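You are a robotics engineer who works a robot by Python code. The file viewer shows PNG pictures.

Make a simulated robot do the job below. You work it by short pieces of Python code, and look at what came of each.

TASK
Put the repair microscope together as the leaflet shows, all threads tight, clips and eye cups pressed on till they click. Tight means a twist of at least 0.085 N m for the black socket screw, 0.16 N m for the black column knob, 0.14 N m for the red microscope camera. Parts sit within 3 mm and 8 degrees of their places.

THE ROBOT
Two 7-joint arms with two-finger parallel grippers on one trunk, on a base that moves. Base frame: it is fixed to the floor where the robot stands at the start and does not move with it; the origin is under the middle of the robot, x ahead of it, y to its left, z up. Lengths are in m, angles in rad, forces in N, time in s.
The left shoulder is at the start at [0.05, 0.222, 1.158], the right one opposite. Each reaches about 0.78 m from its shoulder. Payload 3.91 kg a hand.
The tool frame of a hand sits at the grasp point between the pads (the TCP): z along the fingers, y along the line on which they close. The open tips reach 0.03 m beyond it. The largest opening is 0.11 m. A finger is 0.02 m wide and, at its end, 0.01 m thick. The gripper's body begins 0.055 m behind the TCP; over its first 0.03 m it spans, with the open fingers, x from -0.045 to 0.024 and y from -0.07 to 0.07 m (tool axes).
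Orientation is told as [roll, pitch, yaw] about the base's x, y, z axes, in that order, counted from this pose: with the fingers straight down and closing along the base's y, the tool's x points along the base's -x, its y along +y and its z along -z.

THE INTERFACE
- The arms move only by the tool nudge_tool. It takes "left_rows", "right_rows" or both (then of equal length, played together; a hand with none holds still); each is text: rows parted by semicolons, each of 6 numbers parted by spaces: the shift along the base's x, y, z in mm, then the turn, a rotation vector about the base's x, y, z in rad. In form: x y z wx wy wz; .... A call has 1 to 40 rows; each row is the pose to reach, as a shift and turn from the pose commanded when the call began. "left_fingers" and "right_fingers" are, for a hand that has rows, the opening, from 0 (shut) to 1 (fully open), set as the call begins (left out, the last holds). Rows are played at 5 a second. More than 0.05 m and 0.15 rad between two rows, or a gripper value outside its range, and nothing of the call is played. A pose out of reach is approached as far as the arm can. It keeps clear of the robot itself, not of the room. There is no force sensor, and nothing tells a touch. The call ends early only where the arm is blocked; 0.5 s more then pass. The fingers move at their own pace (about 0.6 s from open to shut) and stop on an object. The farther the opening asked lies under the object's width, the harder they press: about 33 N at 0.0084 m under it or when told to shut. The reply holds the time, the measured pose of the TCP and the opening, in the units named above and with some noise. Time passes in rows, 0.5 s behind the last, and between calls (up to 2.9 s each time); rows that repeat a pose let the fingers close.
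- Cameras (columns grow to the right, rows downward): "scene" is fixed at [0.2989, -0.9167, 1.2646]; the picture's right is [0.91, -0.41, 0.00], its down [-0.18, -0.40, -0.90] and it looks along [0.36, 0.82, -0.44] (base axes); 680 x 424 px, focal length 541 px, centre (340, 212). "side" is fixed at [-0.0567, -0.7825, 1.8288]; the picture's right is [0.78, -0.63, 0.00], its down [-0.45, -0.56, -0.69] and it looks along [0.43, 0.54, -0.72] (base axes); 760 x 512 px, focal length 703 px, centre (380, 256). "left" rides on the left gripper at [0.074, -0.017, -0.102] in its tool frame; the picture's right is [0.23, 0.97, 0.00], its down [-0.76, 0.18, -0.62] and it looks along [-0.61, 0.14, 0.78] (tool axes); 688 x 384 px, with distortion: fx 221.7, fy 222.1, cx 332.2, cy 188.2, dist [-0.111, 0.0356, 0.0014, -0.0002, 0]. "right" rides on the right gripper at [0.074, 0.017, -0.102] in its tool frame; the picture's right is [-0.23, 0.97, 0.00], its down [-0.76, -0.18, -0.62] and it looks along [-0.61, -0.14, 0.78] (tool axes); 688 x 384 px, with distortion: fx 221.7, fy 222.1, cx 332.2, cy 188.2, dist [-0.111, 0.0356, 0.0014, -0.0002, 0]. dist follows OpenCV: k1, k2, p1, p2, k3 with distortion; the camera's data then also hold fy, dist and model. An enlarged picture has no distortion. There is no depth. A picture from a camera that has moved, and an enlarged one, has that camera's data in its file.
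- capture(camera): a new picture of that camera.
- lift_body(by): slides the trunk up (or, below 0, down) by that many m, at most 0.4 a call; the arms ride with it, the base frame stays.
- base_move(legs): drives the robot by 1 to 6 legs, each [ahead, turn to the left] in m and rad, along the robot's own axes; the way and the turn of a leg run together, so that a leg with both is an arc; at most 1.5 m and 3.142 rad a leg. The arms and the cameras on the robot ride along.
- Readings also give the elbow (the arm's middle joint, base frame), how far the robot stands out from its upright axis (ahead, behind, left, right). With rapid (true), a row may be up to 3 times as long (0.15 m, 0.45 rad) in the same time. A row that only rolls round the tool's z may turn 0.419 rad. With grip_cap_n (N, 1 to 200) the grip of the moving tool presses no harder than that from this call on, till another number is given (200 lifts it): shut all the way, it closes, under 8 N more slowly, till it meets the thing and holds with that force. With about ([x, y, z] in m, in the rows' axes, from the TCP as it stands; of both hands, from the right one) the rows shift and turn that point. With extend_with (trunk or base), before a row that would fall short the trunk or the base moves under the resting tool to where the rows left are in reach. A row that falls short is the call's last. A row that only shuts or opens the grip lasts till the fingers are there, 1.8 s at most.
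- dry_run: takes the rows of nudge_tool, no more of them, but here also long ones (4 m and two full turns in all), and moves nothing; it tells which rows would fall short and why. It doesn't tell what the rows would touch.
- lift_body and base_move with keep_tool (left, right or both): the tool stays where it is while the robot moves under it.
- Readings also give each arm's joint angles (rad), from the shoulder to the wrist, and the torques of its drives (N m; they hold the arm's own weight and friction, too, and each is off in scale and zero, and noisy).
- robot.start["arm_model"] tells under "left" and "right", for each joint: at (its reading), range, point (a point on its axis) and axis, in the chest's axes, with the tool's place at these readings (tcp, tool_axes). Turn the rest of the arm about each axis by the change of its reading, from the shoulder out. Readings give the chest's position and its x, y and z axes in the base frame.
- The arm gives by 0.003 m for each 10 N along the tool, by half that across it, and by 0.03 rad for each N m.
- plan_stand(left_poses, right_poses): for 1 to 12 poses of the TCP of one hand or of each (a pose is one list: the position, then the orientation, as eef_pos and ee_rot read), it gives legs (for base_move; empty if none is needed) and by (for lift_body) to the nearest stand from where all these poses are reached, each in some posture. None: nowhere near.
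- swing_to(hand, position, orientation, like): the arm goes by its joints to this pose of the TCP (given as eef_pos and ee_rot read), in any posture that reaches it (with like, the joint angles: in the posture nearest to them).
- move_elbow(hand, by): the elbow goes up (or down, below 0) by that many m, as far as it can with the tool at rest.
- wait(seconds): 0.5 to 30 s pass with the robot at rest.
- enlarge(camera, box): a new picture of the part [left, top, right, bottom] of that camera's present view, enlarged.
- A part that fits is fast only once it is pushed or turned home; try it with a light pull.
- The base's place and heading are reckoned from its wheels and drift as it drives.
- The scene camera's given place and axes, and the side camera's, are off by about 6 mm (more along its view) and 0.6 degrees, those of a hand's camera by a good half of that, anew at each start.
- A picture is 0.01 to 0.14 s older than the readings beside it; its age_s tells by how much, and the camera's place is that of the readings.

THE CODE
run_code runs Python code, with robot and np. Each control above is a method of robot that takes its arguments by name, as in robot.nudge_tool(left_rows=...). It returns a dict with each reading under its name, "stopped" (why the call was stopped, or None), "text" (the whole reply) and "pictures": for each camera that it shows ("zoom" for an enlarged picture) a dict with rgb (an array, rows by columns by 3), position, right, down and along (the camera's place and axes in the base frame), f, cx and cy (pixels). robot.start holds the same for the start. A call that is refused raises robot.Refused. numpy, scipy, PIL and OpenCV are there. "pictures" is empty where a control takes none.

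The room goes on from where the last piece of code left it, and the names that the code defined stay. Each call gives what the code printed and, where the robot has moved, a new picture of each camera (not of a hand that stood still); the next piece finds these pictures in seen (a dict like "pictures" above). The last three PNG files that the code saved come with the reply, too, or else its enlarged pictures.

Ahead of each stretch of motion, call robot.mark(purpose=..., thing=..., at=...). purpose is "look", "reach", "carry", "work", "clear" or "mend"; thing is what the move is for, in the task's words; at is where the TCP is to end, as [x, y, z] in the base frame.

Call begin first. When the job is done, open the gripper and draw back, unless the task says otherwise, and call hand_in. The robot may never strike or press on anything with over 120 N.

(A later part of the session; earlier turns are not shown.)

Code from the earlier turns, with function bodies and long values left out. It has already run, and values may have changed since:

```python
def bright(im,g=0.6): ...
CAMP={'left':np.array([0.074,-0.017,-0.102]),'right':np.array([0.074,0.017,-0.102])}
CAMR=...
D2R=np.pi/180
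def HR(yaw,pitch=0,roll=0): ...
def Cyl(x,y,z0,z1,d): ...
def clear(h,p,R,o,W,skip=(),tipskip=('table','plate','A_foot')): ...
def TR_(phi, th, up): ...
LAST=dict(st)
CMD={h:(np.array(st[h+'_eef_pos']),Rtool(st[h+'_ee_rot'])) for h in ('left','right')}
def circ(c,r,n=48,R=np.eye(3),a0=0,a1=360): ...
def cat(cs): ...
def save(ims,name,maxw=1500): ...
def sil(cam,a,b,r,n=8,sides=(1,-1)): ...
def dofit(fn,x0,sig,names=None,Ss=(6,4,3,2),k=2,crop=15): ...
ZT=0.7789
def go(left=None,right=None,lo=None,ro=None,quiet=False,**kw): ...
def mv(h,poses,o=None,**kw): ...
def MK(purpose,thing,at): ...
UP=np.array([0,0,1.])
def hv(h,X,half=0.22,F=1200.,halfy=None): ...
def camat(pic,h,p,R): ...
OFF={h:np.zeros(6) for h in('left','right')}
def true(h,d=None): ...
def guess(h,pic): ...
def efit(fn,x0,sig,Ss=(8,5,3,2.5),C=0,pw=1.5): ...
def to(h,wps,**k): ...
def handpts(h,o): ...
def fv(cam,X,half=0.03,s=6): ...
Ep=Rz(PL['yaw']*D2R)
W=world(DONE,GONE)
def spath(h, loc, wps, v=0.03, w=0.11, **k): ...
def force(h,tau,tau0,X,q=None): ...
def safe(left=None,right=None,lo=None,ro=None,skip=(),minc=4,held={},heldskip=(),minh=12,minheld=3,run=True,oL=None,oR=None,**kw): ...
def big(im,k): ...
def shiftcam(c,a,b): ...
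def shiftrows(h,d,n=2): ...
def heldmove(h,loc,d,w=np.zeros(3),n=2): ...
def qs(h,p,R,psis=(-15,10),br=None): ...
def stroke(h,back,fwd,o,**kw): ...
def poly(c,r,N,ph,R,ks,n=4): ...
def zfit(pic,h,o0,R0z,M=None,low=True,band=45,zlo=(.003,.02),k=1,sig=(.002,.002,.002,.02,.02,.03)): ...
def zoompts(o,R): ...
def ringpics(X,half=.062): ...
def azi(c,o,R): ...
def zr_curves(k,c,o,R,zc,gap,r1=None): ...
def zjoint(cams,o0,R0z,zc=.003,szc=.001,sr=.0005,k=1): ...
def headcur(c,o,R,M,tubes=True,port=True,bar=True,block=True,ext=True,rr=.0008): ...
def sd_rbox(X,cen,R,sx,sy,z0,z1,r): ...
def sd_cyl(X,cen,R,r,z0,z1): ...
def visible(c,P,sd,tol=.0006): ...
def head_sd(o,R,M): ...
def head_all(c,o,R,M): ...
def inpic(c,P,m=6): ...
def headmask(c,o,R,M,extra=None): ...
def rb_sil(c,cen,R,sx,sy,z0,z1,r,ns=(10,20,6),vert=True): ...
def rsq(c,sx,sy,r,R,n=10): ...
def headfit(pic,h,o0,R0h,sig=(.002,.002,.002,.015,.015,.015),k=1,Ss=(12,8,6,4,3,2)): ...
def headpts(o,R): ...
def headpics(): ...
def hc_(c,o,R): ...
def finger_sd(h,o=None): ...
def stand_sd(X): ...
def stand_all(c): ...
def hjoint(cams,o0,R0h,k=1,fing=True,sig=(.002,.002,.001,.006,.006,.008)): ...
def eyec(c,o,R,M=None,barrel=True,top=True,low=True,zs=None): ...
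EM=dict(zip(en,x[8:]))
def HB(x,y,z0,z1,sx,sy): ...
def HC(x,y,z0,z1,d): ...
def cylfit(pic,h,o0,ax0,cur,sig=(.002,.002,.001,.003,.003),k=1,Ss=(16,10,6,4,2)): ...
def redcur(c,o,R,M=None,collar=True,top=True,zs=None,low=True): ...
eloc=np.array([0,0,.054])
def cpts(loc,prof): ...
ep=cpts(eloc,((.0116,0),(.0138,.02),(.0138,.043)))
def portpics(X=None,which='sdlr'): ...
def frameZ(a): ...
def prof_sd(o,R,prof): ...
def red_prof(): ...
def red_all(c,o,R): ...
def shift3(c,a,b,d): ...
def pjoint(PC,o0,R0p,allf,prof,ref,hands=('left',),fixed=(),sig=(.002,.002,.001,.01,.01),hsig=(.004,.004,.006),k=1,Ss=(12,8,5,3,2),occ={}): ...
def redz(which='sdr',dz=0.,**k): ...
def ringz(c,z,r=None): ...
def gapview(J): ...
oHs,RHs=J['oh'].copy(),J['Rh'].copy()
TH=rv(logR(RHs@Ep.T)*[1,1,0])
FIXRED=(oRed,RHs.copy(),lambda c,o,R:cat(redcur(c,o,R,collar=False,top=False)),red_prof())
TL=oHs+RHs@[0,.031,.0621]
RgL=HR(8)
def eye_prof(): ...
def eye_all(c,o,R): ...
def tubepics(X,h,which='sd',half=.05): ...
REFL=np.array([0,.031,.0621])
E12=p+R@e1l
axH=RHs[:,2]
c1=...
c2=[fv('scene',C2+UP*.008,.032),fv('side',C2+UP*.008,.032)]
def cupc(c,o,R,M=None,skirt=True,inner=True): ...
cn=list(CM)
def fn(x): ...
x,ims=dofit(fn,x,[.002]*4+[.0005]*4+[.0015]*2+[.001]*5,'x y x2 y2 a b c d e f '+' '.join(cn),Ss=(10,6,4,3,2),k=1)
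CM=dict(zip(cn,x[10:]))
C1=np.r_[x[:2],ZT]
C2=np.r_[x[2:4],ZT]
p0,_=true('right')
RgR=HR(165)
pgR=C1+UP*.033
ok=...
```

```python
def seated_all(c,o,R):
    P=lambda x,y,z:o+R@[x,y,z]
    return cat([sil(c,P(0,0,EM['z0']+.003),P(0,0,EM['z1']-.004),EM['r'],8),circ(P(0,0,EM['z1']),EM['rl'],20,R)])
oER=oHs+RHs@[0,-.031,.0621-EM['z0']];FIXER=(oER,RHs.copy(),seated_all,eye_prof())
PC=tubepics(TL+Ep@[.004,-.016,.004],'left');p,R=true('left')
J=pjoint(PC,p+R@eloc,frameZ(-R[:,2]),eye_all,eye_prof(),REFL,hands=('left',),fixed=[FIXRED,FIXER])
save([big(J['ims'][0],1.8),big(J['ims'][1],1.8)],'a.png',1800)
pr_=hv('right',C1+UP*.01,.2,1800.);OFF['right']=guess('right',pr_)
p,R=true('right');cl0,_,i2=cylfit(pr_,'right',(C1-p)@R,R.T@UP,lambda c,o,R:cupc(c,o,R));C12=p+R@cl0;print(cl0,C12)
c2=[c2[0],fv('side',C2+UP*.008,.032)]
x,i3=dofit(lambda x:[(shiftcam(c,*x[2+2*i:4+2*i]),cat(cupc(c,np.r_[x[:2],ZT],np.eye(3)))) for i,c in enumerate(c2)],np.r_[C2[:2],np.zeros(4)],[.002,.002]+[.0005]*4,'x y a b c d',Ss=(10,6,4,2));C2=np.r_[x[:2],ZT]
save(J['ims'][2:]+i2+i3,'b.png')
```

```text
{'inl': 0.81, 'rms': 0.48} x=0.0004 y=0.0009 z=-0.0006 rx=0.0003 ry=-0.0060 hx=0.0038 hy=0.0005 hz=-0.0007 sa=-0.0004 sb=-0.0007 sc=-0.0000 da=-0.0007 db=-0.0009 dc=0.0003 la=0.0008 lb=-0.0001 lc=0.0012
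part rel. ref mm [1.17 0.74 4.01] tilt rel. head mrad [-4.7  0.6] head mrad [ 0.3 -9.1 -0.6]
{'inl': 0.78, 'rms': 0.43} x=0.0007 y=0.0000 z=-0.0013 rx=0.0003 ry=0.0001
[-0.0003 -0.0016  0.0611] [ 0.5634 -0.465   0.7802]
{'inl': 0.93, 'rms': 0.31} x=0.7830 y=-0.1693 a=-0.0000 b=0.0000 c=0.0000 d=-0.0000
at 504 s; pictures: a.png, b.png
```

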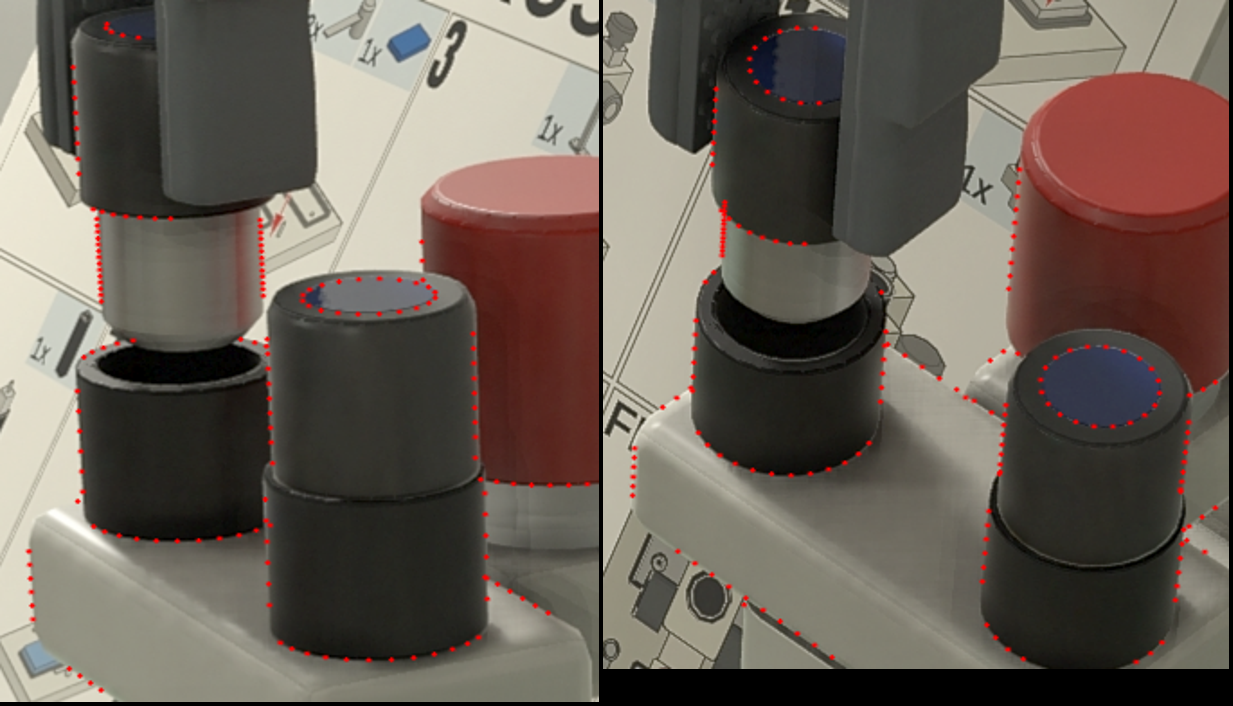

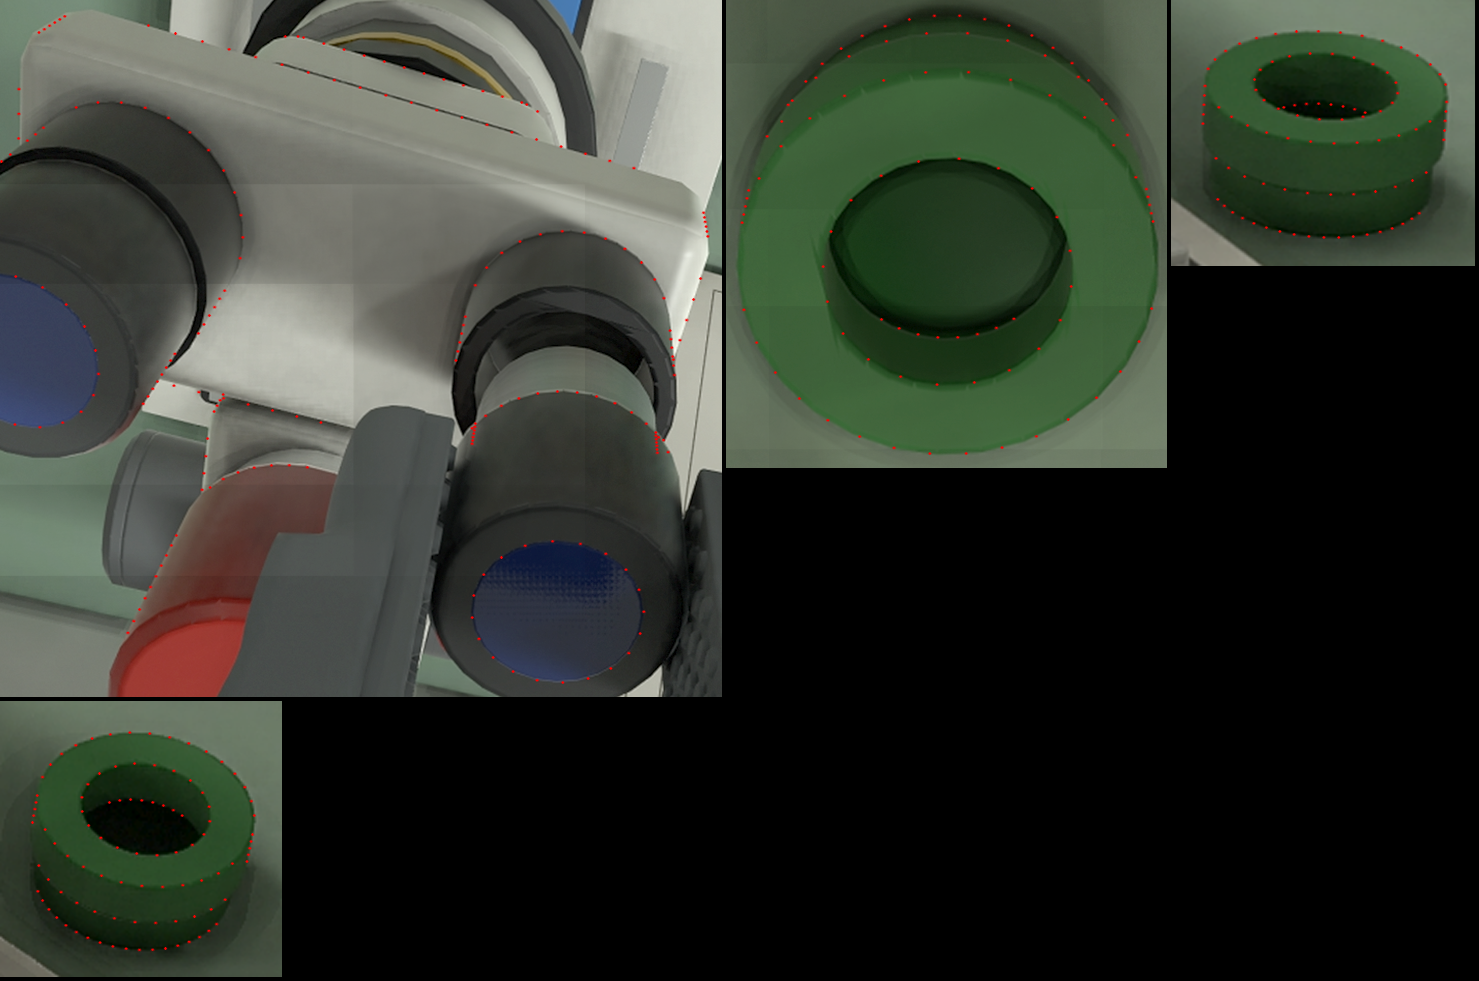

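```python
tauL0=np.array(LAST['left_joint torques'])
ll=heldmove('left',eloc,Ep@[-.0010,-.0006,0]-axH*.003,Ep@[.003,0,0],1);ll+=[(ll[0][0]-axH*d,ll[0][1]) for d in(.004,.008)]
pr0,Rr_=CMD['right'];rr=shiftrows('right',Rr_@[-.0005,-.0014,.0278],3)
MK('carry','eyepiece',TL+UP*.034)
go(left=ll,right=rr)
print(force('left',LAST['left_joint torques'],tauL0,TL)[0])
PC={'s':fv('scene',TL+Ep@[.004,-.016,.004],.05),'d':fv('side',TL+Ep@[.004,-.016,.004],.055)};p,R=true('left')
J=pjoint(PC,p+R@eloc+Ep@[.0004,.0009,-.0006],frameZ(-R[:,2]),eye_all,eye_prof(),REFL,hands=('left',),fixed=[FIXRED,FIXER],sig=(.0007,.0007,.003,.005,.005))
pr_=hv('right',C1+UP*.01,.24,1500.);OFF['right']=guess('right',pr_)
p,R=true('right');cl0,_,i2=cylfit(pr_,'right',(np.r_[C12[:2],ZT+.001]-p)@R,R.T@UP,lambda c,o,R:cupc(c,o,R));print(cl0)
save([big(J['ims'][0],1.8)]+i2,'a.png',1800)
```

```text
t=505.3 left pos [ 0.5815 -0.1414  1.0836] err mm [1.3 0.3 0.3] mrad [-4.  4.  3.] open 0.0265 q [ 1.92  0.05 -1.57  1.58 -1.22  1.58 -1.48] tau [11.7, 2.43, 5.8, -1.85, 0.01, 0.0, 0.0]
t=505.3 right pos [ 0.5635 -0.465   0.8153] err mm [ 0.1 -0.3  1.5] mrad [-3. -2.  3.] open 0.0544 q [ 1.35  1.41 -1.86  1.91  1.34 -1.1  -2.31] tau [5.24, 2.01, 5.58, 1.79, 0.03, 0.07, 0.07]
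[-0.4377  0.3634  0.9045]
{'inl': 0.81, 'rms': 0.44} x=-0.0002 y=0.0003 z=0.0009 rx=-0.0008 ry=-0.0016 hx=0.0018 hy=0.0027 hz=0.0000 sa=-0.0004 sb=-0.0008 sc=0.0000 da=-0.0007 db=-0.0009 dc=0.0004
part rel. ref mm [-0.09  0.42 -6.15] tilt rel. head mrad [-0.7  2.7] head mrad [-1.7 -6.9  0.1]
{'inl': 0.79, 'rms': 0.43} x=-0.0004 y=-0.0002 z=-0.0006 rx=0.0002 ry=-0.0007
[-0.0005 -0.      0.0334]
at 505 s; pictures: scene, right, left, side, a.png
```

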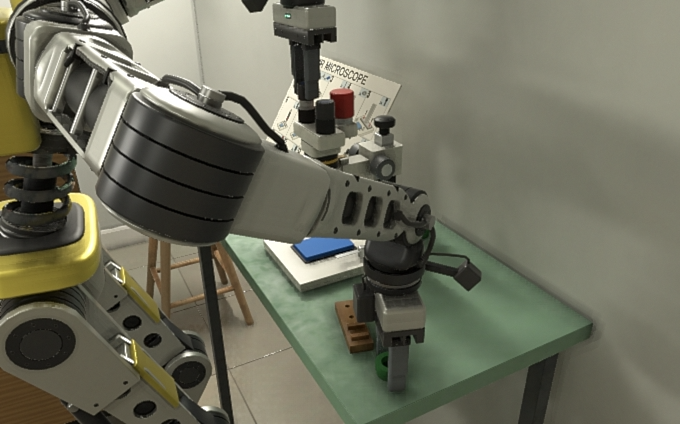

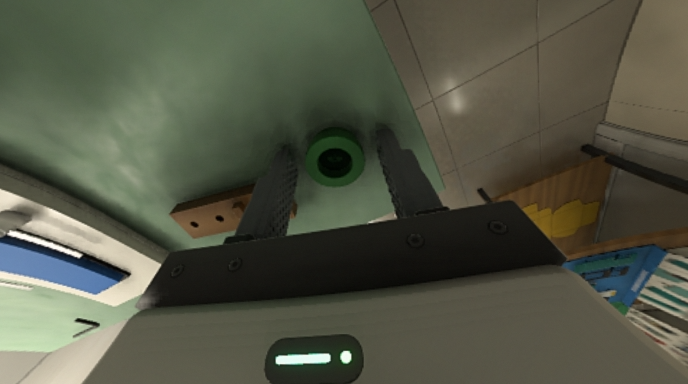

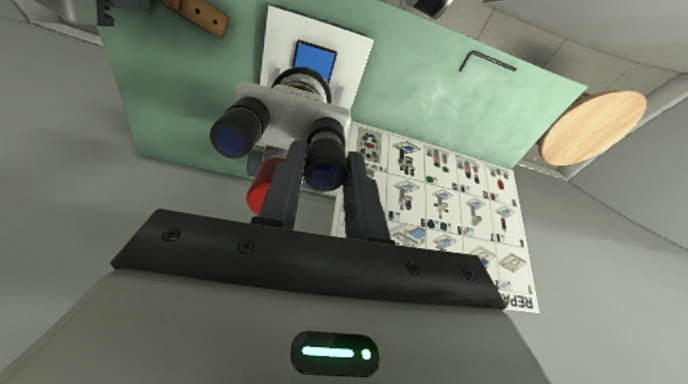

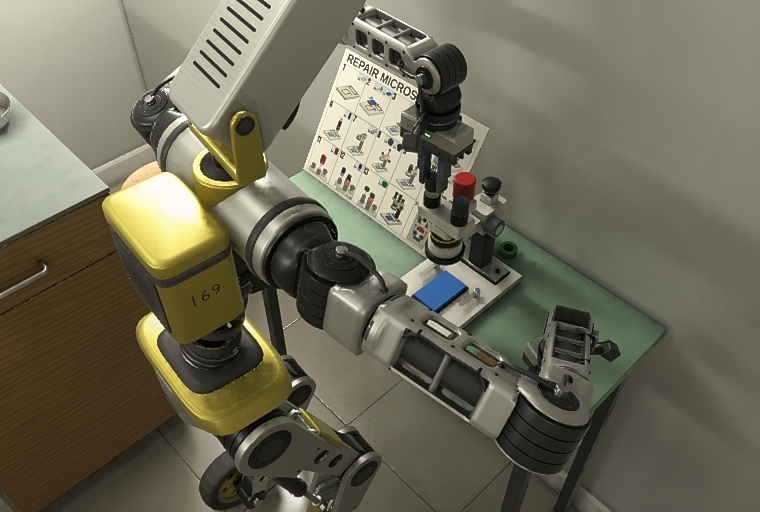

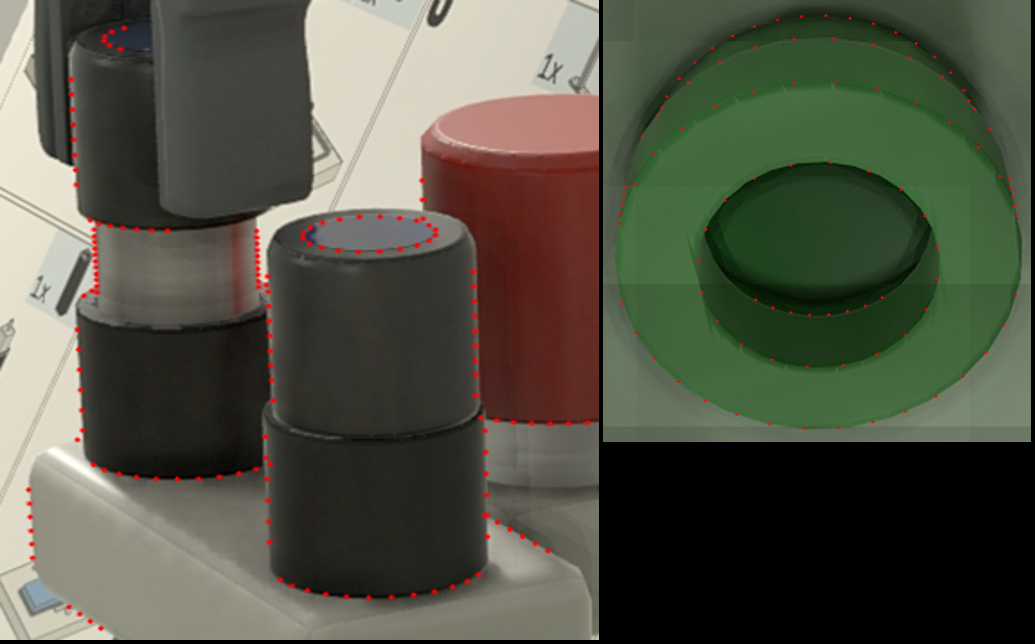

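```python
p0c,R0c=CMD['left']
go(left=[(p0c-axH*d+Ep@[0,-.0002,0],R0c) for d in(.006,.0116,.0147)],right=[CMD['right']]*3,ro=0.)
print(force('left',LAST['left_joint torques'],tauL0,TL)[0])
PC={'s':fv('scene',TL+Ep@[.004,-.016,.004],.05),'d':fv('side',TL+Ep@[.004,-.016,.004],.055)};p,R=true('left')
oEL=oHs+RHs@[0,.031,.0621-EM['z0']]
J=pjoint(PC,oEL,RHs.copy(),seated_all,eye_prof(),REFL,hands=('left',),fixed=[FIXRED,FIXER],sig=(.0007,.0007,.002,.005,.005))
pr_=hv('right',C1+UP*.01,.24,1500.);OFF['right']=guess('right',pr_)
cl0,cR0,i2=cylfit(pr_,'right',cl0,np.array([0,0,-1.]),lambda c,o,R:cupc(c,o,R),sig=(.001,.001,.001,.01,.01));print(cl0,cR0[:,2],true('right')[1].T@UP)
save([big(bright(PC['s']['rgb']),1.8)]+i2,'a.png',1800)
```

```text
t=506.4 left pos [ 0.5803 -0.1429  1.0705] err mm [-0.1 -0.9  1.9] mrad [-4.  2.  3.] open 0.0265 q [ 1.9   0.05 -1.59  1.59 -1.24  1.56 -1.47] tau [11.3, 2.01, 5.24, -1.3, 0.03, -0.04, 0.1]
t=506.4 right pos [ 0.5633 -0.4648  0.8154] err mm [-0.1 -0.1  1.6] mrad [-3. -2.  5.] open 0.0346 q [ 1.34  1.41 -1.86  1.91  1.34 -1.1  -2.31] tau [5.27, 2.23, 5.69, 1.84, 0.1, 0.01, 0.09]
[-0.2063  0.5417  2.9518]
{'inl': 0.82, 'rms': 0.48} x=0.0001 y=0.0001 z=0.0006 rx=-0.0001 ry=0.0008 hx=0.0007 hy=0.0015 hz=-0.0012 sa=-0.0003 sb=-0.0009 sc=-0.0001 da=-0.0007 db=-0.0010 dc=0.0002
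part rel. ref mm [  0.1    0.06 -19.53] tilt rel. head mrad [-0.9 -0.7] head mrad [-2.8 -8.1 -1.1]
{'inl': 0.78, 'rms': 0.41} x=-0.0000 y=0.0001 z=-0.0004 rx=0.0010 ry=-0.0085
[-0.0006  0.      0.0331] [ 0.0085  0.001  -1.    ] [ 0.0058  0.0007 -1.    ]
at 506 s; pictures: scene, right, left, side, a.png
```

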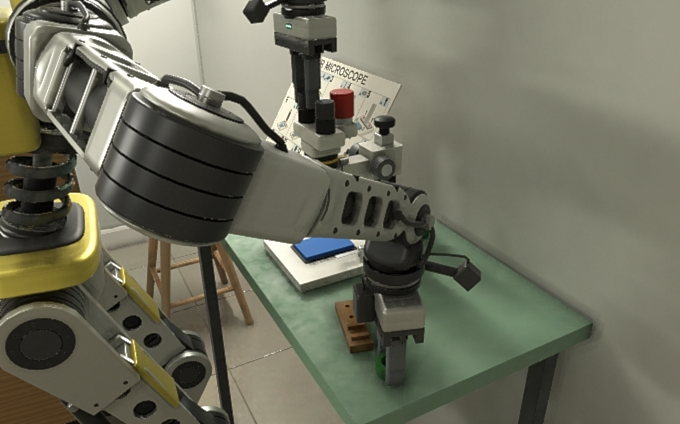

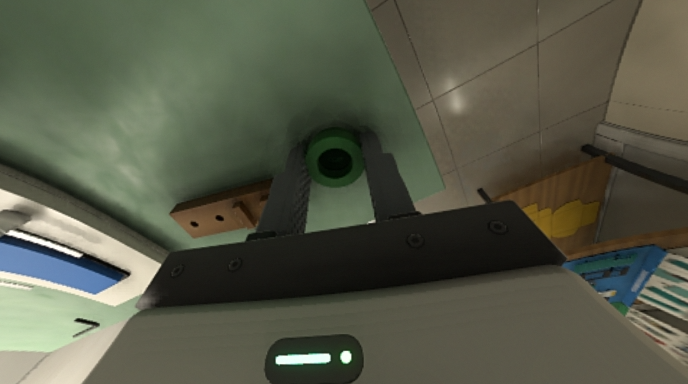

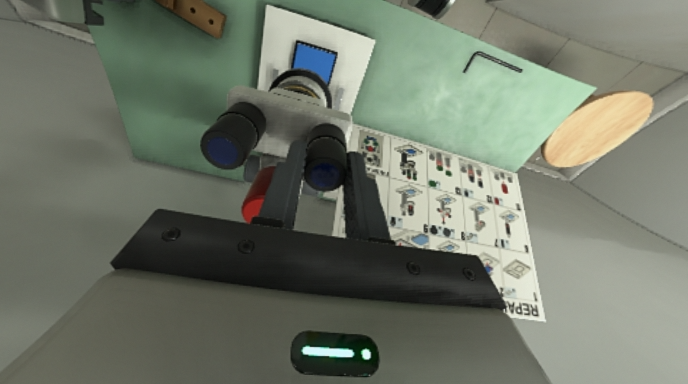

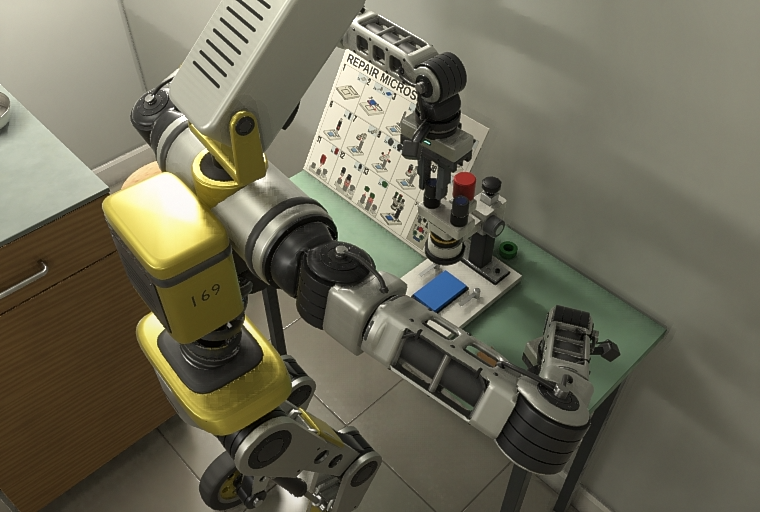

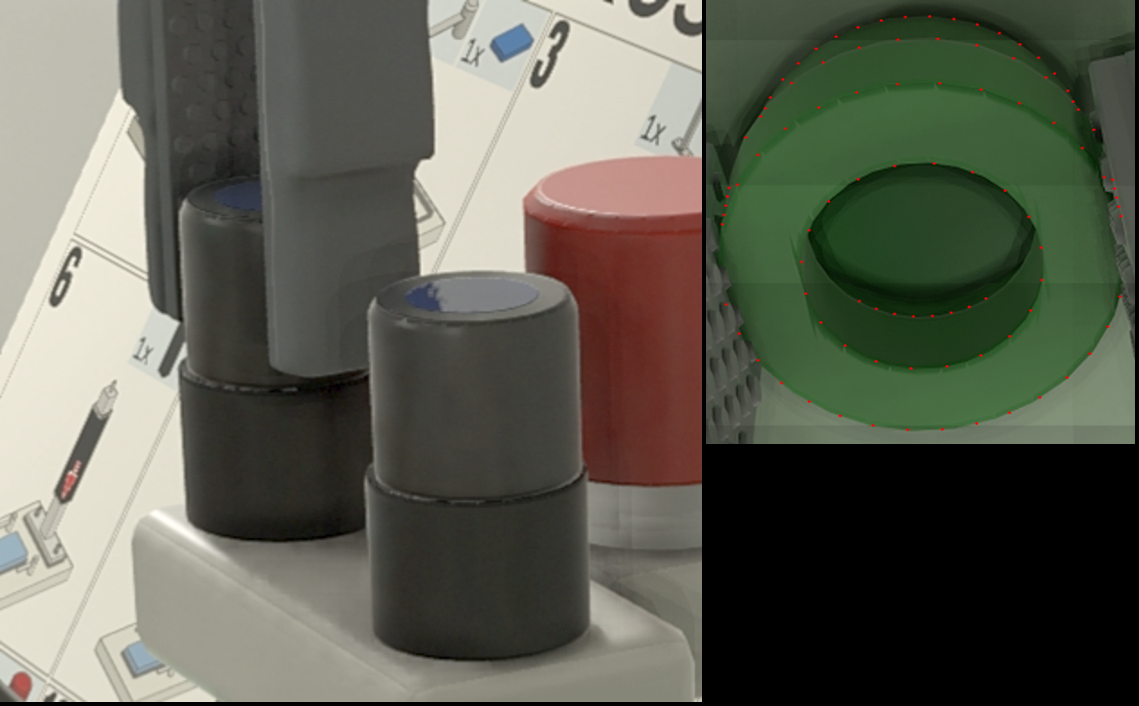

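```python
W.pop('cup1',None);W['A_eyeL']=HC(0,.031,.062,.0862,.0276);W['cup2']=Cyl(C2[0],C2[1],ZT,ZT+.0171,.037)
print(W['wall'])
Sg=C2+UP*.0126
def tiplow(p,R,o=.037): return (handpts('right',o)['tip']@R.T+p)[:,2].min()-ZT
for up in (1,0):
    for th in (0,10,20,25,30,35,45):
        best=[]
        for phi in range(0,360,4):
            R=TR_(phi,th,up);p=Sg-R@np.array([0,0,.0205])
            c=clear('right',p,R,.047,W,('cup2',));best.append((c[0],phi,c[1],c[2],round(tiplow(p,R)*1000,1)))
        best.sort(reverse=True);print(up,th,[(float(b[0]),)+b[1:] for b in best[:3]])
```

```text
{'k': 'box', 'p': array([ 1.0432, -0.087 ,  1.248 ]), 'R': array([[ 0.9965, -0.0837,  0.    ],
       [ 0.0837,  0.9965,  0.    ],
       [ 0.    ,  0.    ,  1.    ]]), 'h': array([0.2 , 1.5 , 1.25])}
1 0 [(4.4, 136, 'body', 'A_armblk', np.float64(3.6)), (4.0, 316, 'cam', 'leaf', np.float64(3.6)), (3.4, 324, 'cam', 'leaf', np.float64(3.6))]
1 10 [(0.8, 288, 'body', 'A_armblk', np.float64(2.0)), (0.8, 284, 'body', 'A_armblk', np.float64(2.0)), (0.8, 280, 'body', 'A_armblk', np.float64(2.0))]
1 20 [(4.6, 280, 'body', 'wall', np.float64(0.8)), (2.9, 276, 'body', 'A_sleeve', np.float64(0.8)), (2.5, 272, 'body', 'A_sleeve', np.float64(0.8))]
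1 25 [(7.7, 276, 'body', 'A_sleeve', np.float64(0.3)), (3.9, 272, 'body', 'A_sleeve', np.float64(0.3)), (3.8, 280, 'body', 'wall', np.float64(0.3))]
1 30 [(6.8, 276, 'finger', 'plate', np.float64(-0.1)), (6.1, 272, 'finger', 'plate', np.float64(-0.1)), (5.7, 268, 'finger', 'plate', np.float64(-0.1))]
1 35 [(5.4, 276, 'finger', 'plate', np.float64(-0.4)), (4.5, 272, 'finger', 'plate', np.float64(-0.4)), (3.9, 268, 'finger', 'plate', np.float64(-0.4))]
1 45 [(4.0, 276, 'finger', 'plate', np.float64(-0.7)), (2.5, 272, 'finger', 'plate', np.float64(-0.7)), (1.2, 268, 'finger', 'plate', np.float64(-0.7))]
0 0 [(4.4, 316, 'body', 'A_armblk', np.float64(3.6)), (4.0, 136, 'cam', 'leaf', np.float64(3.6)), (3.4, 144, 'cam', 'leaf', np.float64(3.6))]
0 10 [(0.8, 288, 'body', 'A_armblk', np.float64(2.0)), (0.8, 284, 'body', 'A_armblk', np.float64(2.0)), (0.8, 280, 'body', 'A_armblk', np.float64(2.0))]
0 20 [(4.6, 280, 'body', 'wall', np.float64(0.8)), (2.9, 276, 'body', 'A_sleeve', np.float64(0.8)), (2.5, 272, 'body', 'A_sleeve', np.float64(0.8))]
0 25 [(7.7, 276, 'body', 'A_sleeve', np.float64(0.3)), (3.9, 272, 'body', 'A_sleeve', np.float64(0.3)), (3.8, 280, 'body', 'wall', np.float64(0.3))]
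0 30 [(6.8, 276, 'finger', 'plate', np.float64(-0.1)), (6.1, 272, 'finger', 'plate', np.float64(-0.1)), (5.7, 268, 'finger', 'plate', np.float64(-0.1))]
0 35 [(5.4, 276, 'finger', 'plate', np.float64(-0.4)), (4.5, 272, 'finger', 'plate', np.float64(-0.4)), (3.9, 268, 'finger', 'plate', np.float64(-0.4))]
0 45 [(4.0, 276, 'finger', 'plate', np.float64(-0.7)), (2.5, 272, 'finger', 'plate', np.float64(-0.7)), (1.2, 268, 'finger', 'plate', np.float64(-0.7))]
at 506 s; pictures: none, as the robot has not moved
```

```python
ETL=oHs+RHs@[0,.031,.0861];ETR=oHs+RHs@[0,-.031,.0861]
def pix(h,p,R,X):
    c=((np.asarray(X)-p)@R-CAMP[h])@CAMR[h];n=c[:2]/c[2];r2=n@n;n=n*(1-.111*r2+.0356*r2*r2);return np.round(n*222+[332,188]),round(float(np.linalg.norm(c)),3)
for yaw,th,P_ in [(-10,20,(.50,0,1.12)),(-20,25,(.49,0,1.12)),(-25,30,(.49,0,1.12)),(-25,30,(.50,.01,1.14)),(-30,35,(.49,0,1.11)),(-45,30,(.49,0,1.14)),(-15,35,(.50,0,1.11))]:
    R=HR(yaw,-th);p=np.array(P_);cam=p+R@CAMP['left'];d=cam-ETL
    print(yaw,th,P_,pix('left',p,R,ETL),pix('left',p,R,ETR),'az',round(np.arctan2(d[1],d[0])/D2R),'el',round(np.arcsin(d[2]/np.linalg.norm(d))/D2R),qs('left',p,R))
```

```text
-10 20 (0.5, 0, 1.12) (array([201., 164.]), 0.269) (array([152., 163.]), 0.309) az 143 el 29 [[2.4, -1.3, 1.7, -1.5], [2.4, -1.2, 1.3, -1.6]]
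-20 25 (0.49, 0, 1.12) (array([230., 172.]), 0.285) (array([190., 174.]), 0.328) az 141 el 25 [[2.5, -1.4, 1.6, -1.6], [2.5, -1.2, 1.2, -1.7]]
-25 30 (0.49, 0, 1.12) (array([243., 167.]), 0.289) (array([207., 169.]), 0.334) az 139 el 23 []
-25 30 (0.5, 0.01, 1.14) (array([236., 149.]), 0.297) (array([201., 153.]), 0.342) az 136 el 26 [[2.5, -1.4, 1.6, -1.7], [2.5, -1.2, 1.1, -1.9]]
-30 35 (0.49, 0, 1.11) (array([254., 167.]), 0.29) (array([221., 170.]), 0.336) az 137 el 18 []
-45 30 (0.49, 0, 1.14) (array([289., 168.]), 0.309) (array([263., 177.]), 0.357) az 131 el 25 [[2.5, -1.3, 1.4, -2.1], [2.5, -1.2, 1.0, -2.3]]
-15 35 (0.5, 0, 1.11) (array([214., 150.]), 0.269) (array([171., 148.]), 0.313) az 142 el 20 []
at 506 s; pictures: none, as the robot has not moved
```

```python
p0,_=true('left');MK('clear','eyepiece',p0+UP*.03)
ok=safe(left=[CMD['left']]+shiftrows('left',UP*.030,2),lo=.042,skip=('A_eyeL',),minc=2,quiet=True)
cloc=np.array([-.0006,0,.0333]);cp=cpts(cloc,((.017,0),(.009,0),(.0185,.008),(.0185,.017)))
if ok:
    p1=true('left')[0]
    ll=to('left',[(p1+np.array([-.012,.045,.012]),HR(4,-4)),(np.array([.52,.01,1.12]),HR(-12,-20))],v=.025,w=.08)
    Rt=TH@HR(182);S=ETL+UP*.004;b=np.r_[C12[:2],ZT]
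    rr=spath('right',cloc,[(b+UP*.10,HR(167)),(np.array([.565,-.36,1.06]),HR(175)),(ETR+np.array([-.004,-.03,.028]),HR(180)),(S+np.array([0,-.008,.018]),Rt),(S,Rt)],v=.034)
    MK('carry','eye cup',S-Rt@cloc)
    ok=safe(left=ll,right=rr,held={'right':cp},heldskip=('table',),minheld=3,minc=4)
print(LAST['right_elbow'],LAST['left_elbow'])
```

```text
left 3 rows; clear 6.0 ('tip', 'A_tubeL') row 0.5; 
hands 241 row 1; every row is in reach
left 18 rows; clear 11.1 ('tip', 'A_eyeL') row 1.0; 
right 18 rows; clear 8.3 ('tip', 'A_eyeL') row 18.0; held (3.7, 'A_eyeL', 18.0); 
hands 62 row 18; every row is in reach
t=511.6 left pos [0.52   0.0094 1.1191] err mm [ 0.4 -1.3 -0.2] mrad [3. 1. 6.] open 0.0426 q [ 2.06  0.62 -1.42  2.34 -1.34  1.59 -1.61] tau [7.95, -0.75, 4.91, -2.6, -0.31, 0.02, 0.06]
t=511.6 right pos [ 0.5811 -0.1401  1.097 ] err mm [ 0.   1.6 -0.5] mrad [-2. -3.  0.] open 0.0346 q [ 1.94  0.51 -1.54  1.92  1.94 -1.66 -1.74] tau [9.33, 0.89, 5.88, -0.91, 0.01, 0.06, 0.04]
[0.5224, -0.4194, 1.2544] [0.4888, 0.3058, 1.2758]
at 512 s; pictures: scene, right, left, side
```

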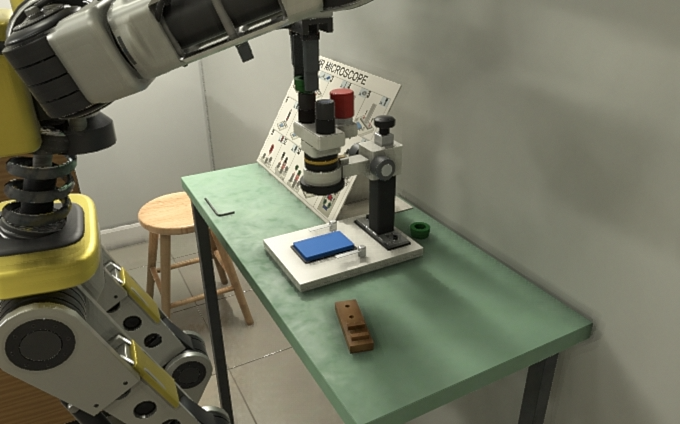

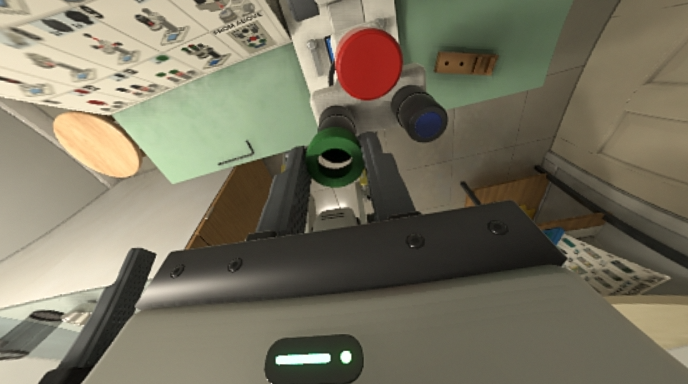

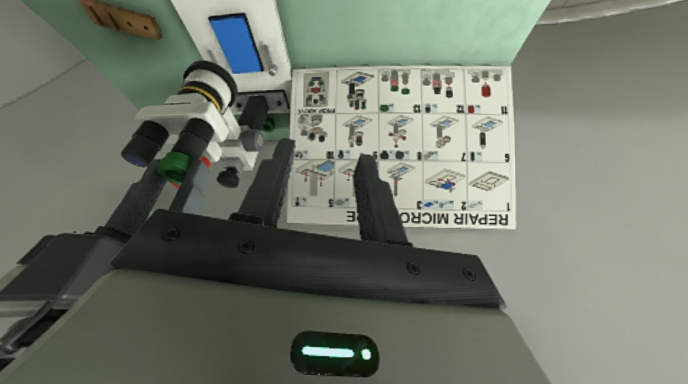

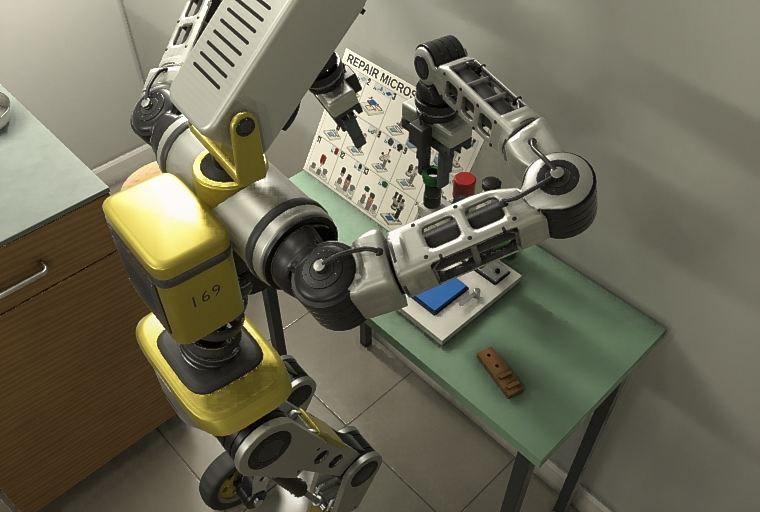

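```python
def cup_prof(): return [(CM['rs'],0,CM['z0']),(CM['r'],CM['z0'],CM['z1']-.0012)]
def cup_all(c,o,R):
    a=azi(c,o,R);return cat(cupc(c,o,R,inner=False)+[sil(c,o+R@[0,0,.0005],o+R@[0,0,.005],CM['rs'],5)])
def seated_all(c,o,R):
    P=lambda x,y,z:o+R@[x,y,z]
    return cat([sil(c,P(0,0,EM['z0']+.003),P(0,0,EM['z1']-.003),EM['r'],14),circ(P(0,0,EM['z1']),EM['rl'],20,R)])
FIXER=(oER,RHs.copy(),seated_all,eye_prof());FIXEL=(oEL,RHs.copy(),seated_all,eye_prof())
def cuppics(X,which='slr'):
    o={}
    if 's' in which: o['s']=fv('scene',X-UP*.012,.052)
    if 'd' in which: o['d']=fv('side',X-UP*.008,.05)
    if 'l' in which: l=hv('left',X-UP*.018,.27,1500.,.24);OFF['left']=guess('left',l);o['l']=camat(l,'left',*true('left'))
    if 'r' in which: r=hv('right',X-UP*.01,.36,1300.,.30);OFF['right']=guess('right',r);o['r']=camat(r,'right',*true('right'))
    return o
REFEL=np.array([0,.031,.0861]);REFER=np.array([0,-.031,.0861]);XM=ETL+Ep@[.003,-.015,0]
PC=cuppics(XM);p,R=true('right')
J=pjoint(PC,p+R@cloc,frameZ(-R[:,2]),cup_all,cup_prof(),REFEL,hands=('right',),fixed=[FIXRED,FIXER,FIXEL],Ss=(16,10,7,5,3,2))
save([big(J['ims'][0],1.8),J['ims'][1]],'a.png',1800);save(J['ims'][2:],'b.png')
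```

```text
{'inl': 0.72, 'rms': 0.5} x=0.0005 y=0.0008 z=0.0007 rx=-0.0022 ry=0.0066 hx=0.0019 hy=0.0010 hz=-0.0015 sa=-0.0005 sb=-0.0007 sc=0.0006 la=0.0003 lb=-0.0002 lc=0.0001 ra=-0.0009 rb=0.0002 rc=-0.0005
part rel. ref mm [0.62 1.56 3.78] tilt rel. head mrad [-3.9  6.8] head mrad [-1.6 -8.5 -1.4]
at 512 s; pictures: a.png, b.png
```

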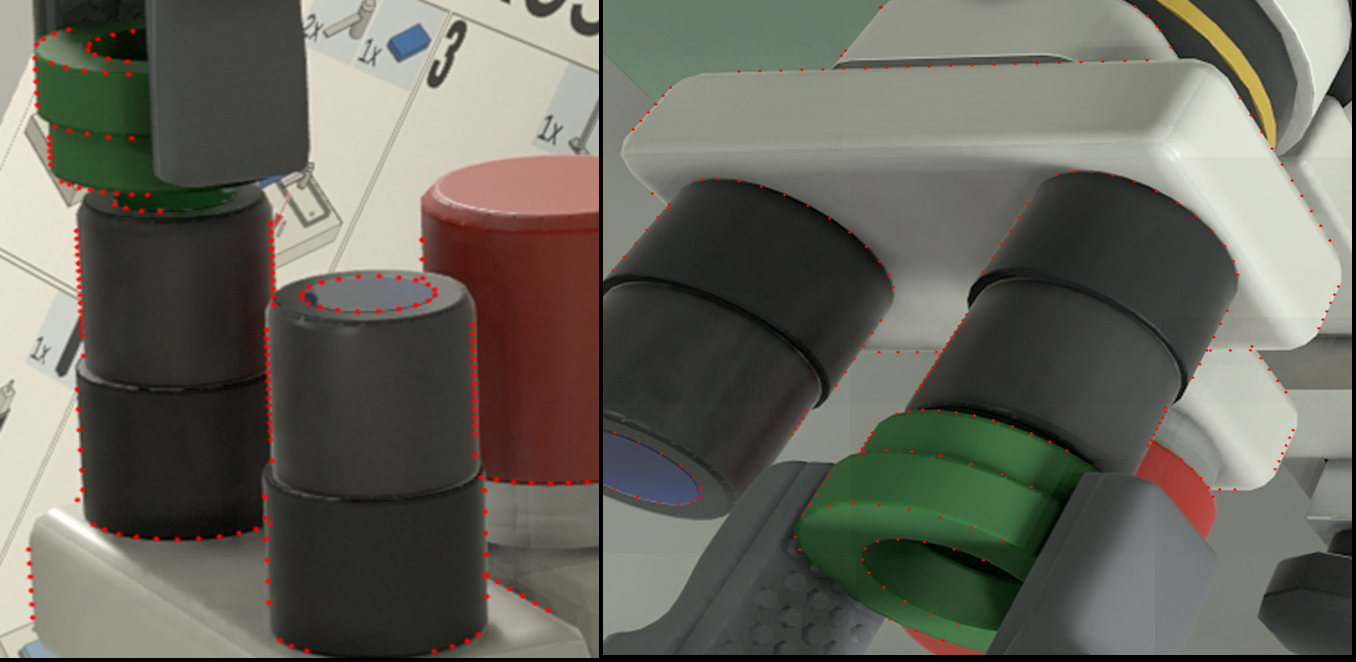

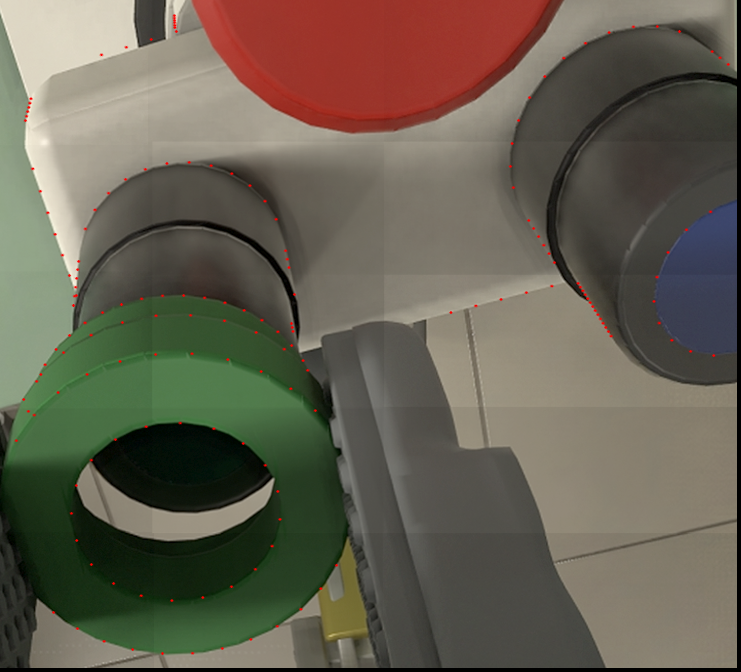

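```python
MK('carry','eye cup',ETL+UP*.025)
mv('right',heldmove('right',cloc,Ep@[-.0005,-.0012,-.0029],Ep@[.003,-.005,0],2))
PC=cuppics(XM);p,R=true('right')
J=pjoint(PC,p+R@cloc+Ep@[.0005,.0008,.0007],frameZ(-R[:,2]),cup_all,cup_prof(),REFEL,hands=('right',),fixed=[FIXRED,FIXER,FIXEL],Ss=(14,10,7,5,3,2))
save([big(J['ims'][0],1.8),J['ims'][1]],'a.png',1800)
```

```text
t=512.3 right pos [ 0.5792 -0.1414  1.0942] err mm [-1.3  1.6 -0.4] mrad [1. 0. 0.] open 0.0346 q [ 1.94  0.52 -1.54  1.93  1.93 -1.65 -1.73] tau [9.28, 0.72, 6.12, -0.67, 0.02, 0.07, 0.13]
{'inl': 0.75, 'rms': 0.47} x=0.0007 y=-0.0004 z=0.0002 rx=-0.0019 ry=0.0069 hx=0.0017 hy=0.0007 hz=-0.0026 sa=-0.0005 sb=-0.0008 sc=0.0006 la=0.0006 lb=-0.0000 lc=-0.0002 ra=-0.0007 rb=-0.0003 rc=-0.0011
part rel. ref mm [-0.32  0.01  1.16] tilt rel. head mrad [2.5 3.3] head mrad [-1.9 -8.9 -2.5]
at 512 s; pictures: scene, side, a.png
```

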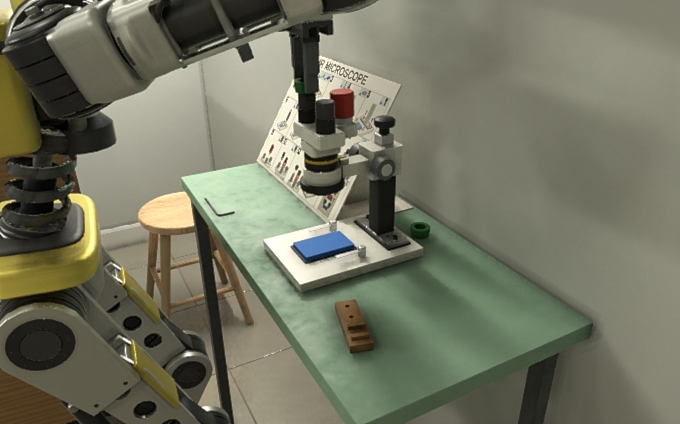

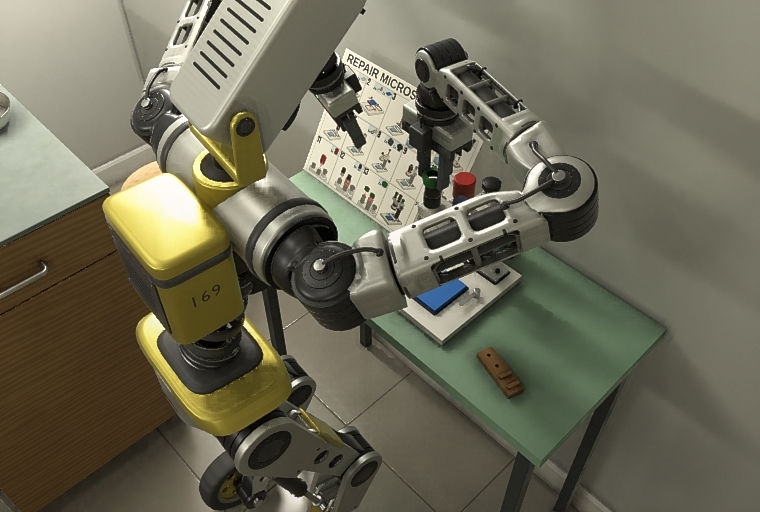

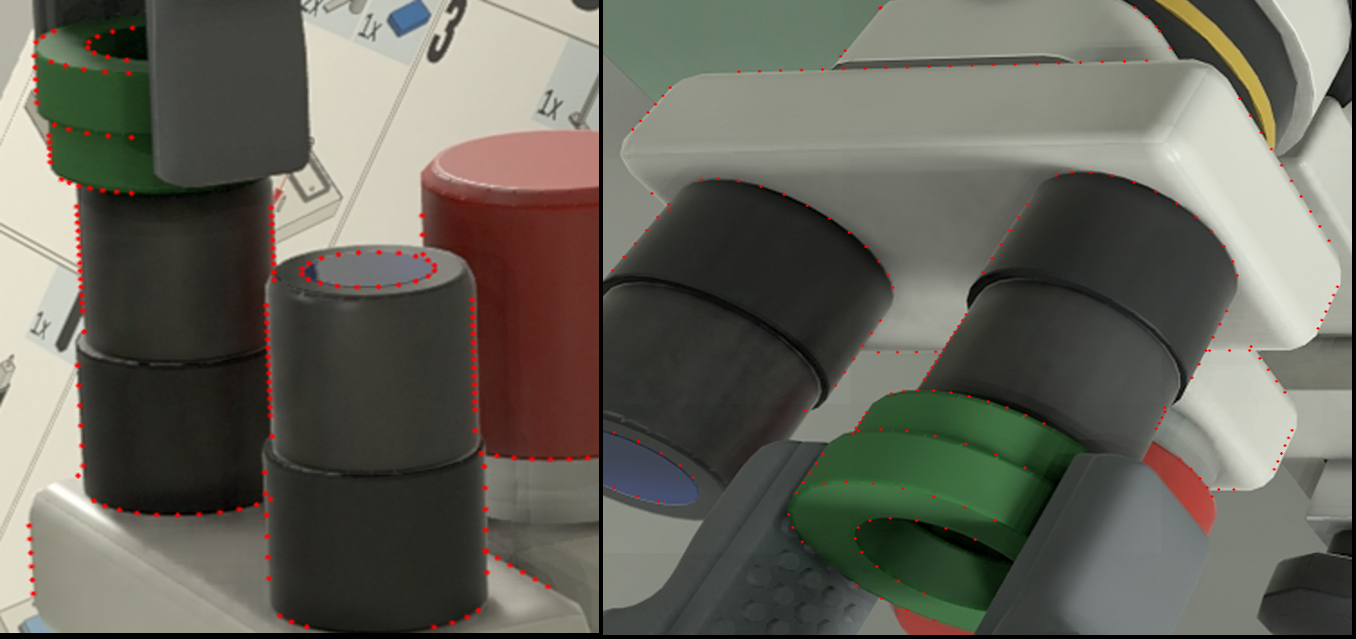

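```python
tau0=np.array(LAST['right_joint torques']);p0c,R0c=CMD['right'];zc0=p0c.copy();dep0=J['d'][2]
MK('work','eye cup',ETL+UP*.025)
mv('right',[(p0c+Ep@[.0001,0,0]-axH*d,R0c) for d in(.003,.0066)])
def cupz(ref,X,dz=0.,which='sl',dxy=(.001,.0005),**k):
    PC=cuppics(X,which);p,R=true('right')
    print('force',np.round(force('right',LAST['right_joint torques'],tau0,oHs+RHs@ref)[0],1),'cmd depth',round(((CMD['right'][0]-zc0)@axH+dep0)*1000,2))
    return pjoint(PC,p+R@cloc+Ep@[dxy[0],dxy[1],dz],frameZ(R@caxis),cup_all,cup_prof(),ref,hands=('right',),fixed=FIXS,Ss=(14,10,7,5,3,2),sig=(.0015,.0015,.003,.02,.02),hsig=(.02,.015,.01),**k)
caxis=np.array([0,0,-1.]);FIXS=[FIXRED,FIXER,FIXEL]
J=cupz(REFEL,XM,.001)
save([big(J['ims'][0],1.8),J['ims'][1]],'a.png',1800)
```

```text
t=512.9 right pos [ 0.5794 -0.1427  1.0874] err mm [-1.3  0.3 -0.6] mrad [1. 0. 0.] open 0.0346 q [ 1.93  0.52 -1.55  1.94  1.92 -1.64 -1.73] tau [9.48, 0.81, 5.97, -0.72, 0.08, 0.07, 0.1]
force [ 0.2  0.1 -0. ] cmd depth -5.45
{'inl': 0.75, 'rms': 0.44} x=0.0002 y=-0.0001 z=-0.0002 rx=-0.0011 ry=0.0013 hx=0.0005 hy=-0.0027 hz=-0.0019 sa=-0.0004 sb=-0.0008 sc=0.0003 la=0.0005 lb=0.0001 lc=-0.0000
part rel. ref mm [-0.2   0.04 -5.6 ] tilt rel. head mrad [4.5 1. ] head mrad [ -3.  -12.3  -1.9]
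at 513 s; pictures: scene, right, side, a.png
```

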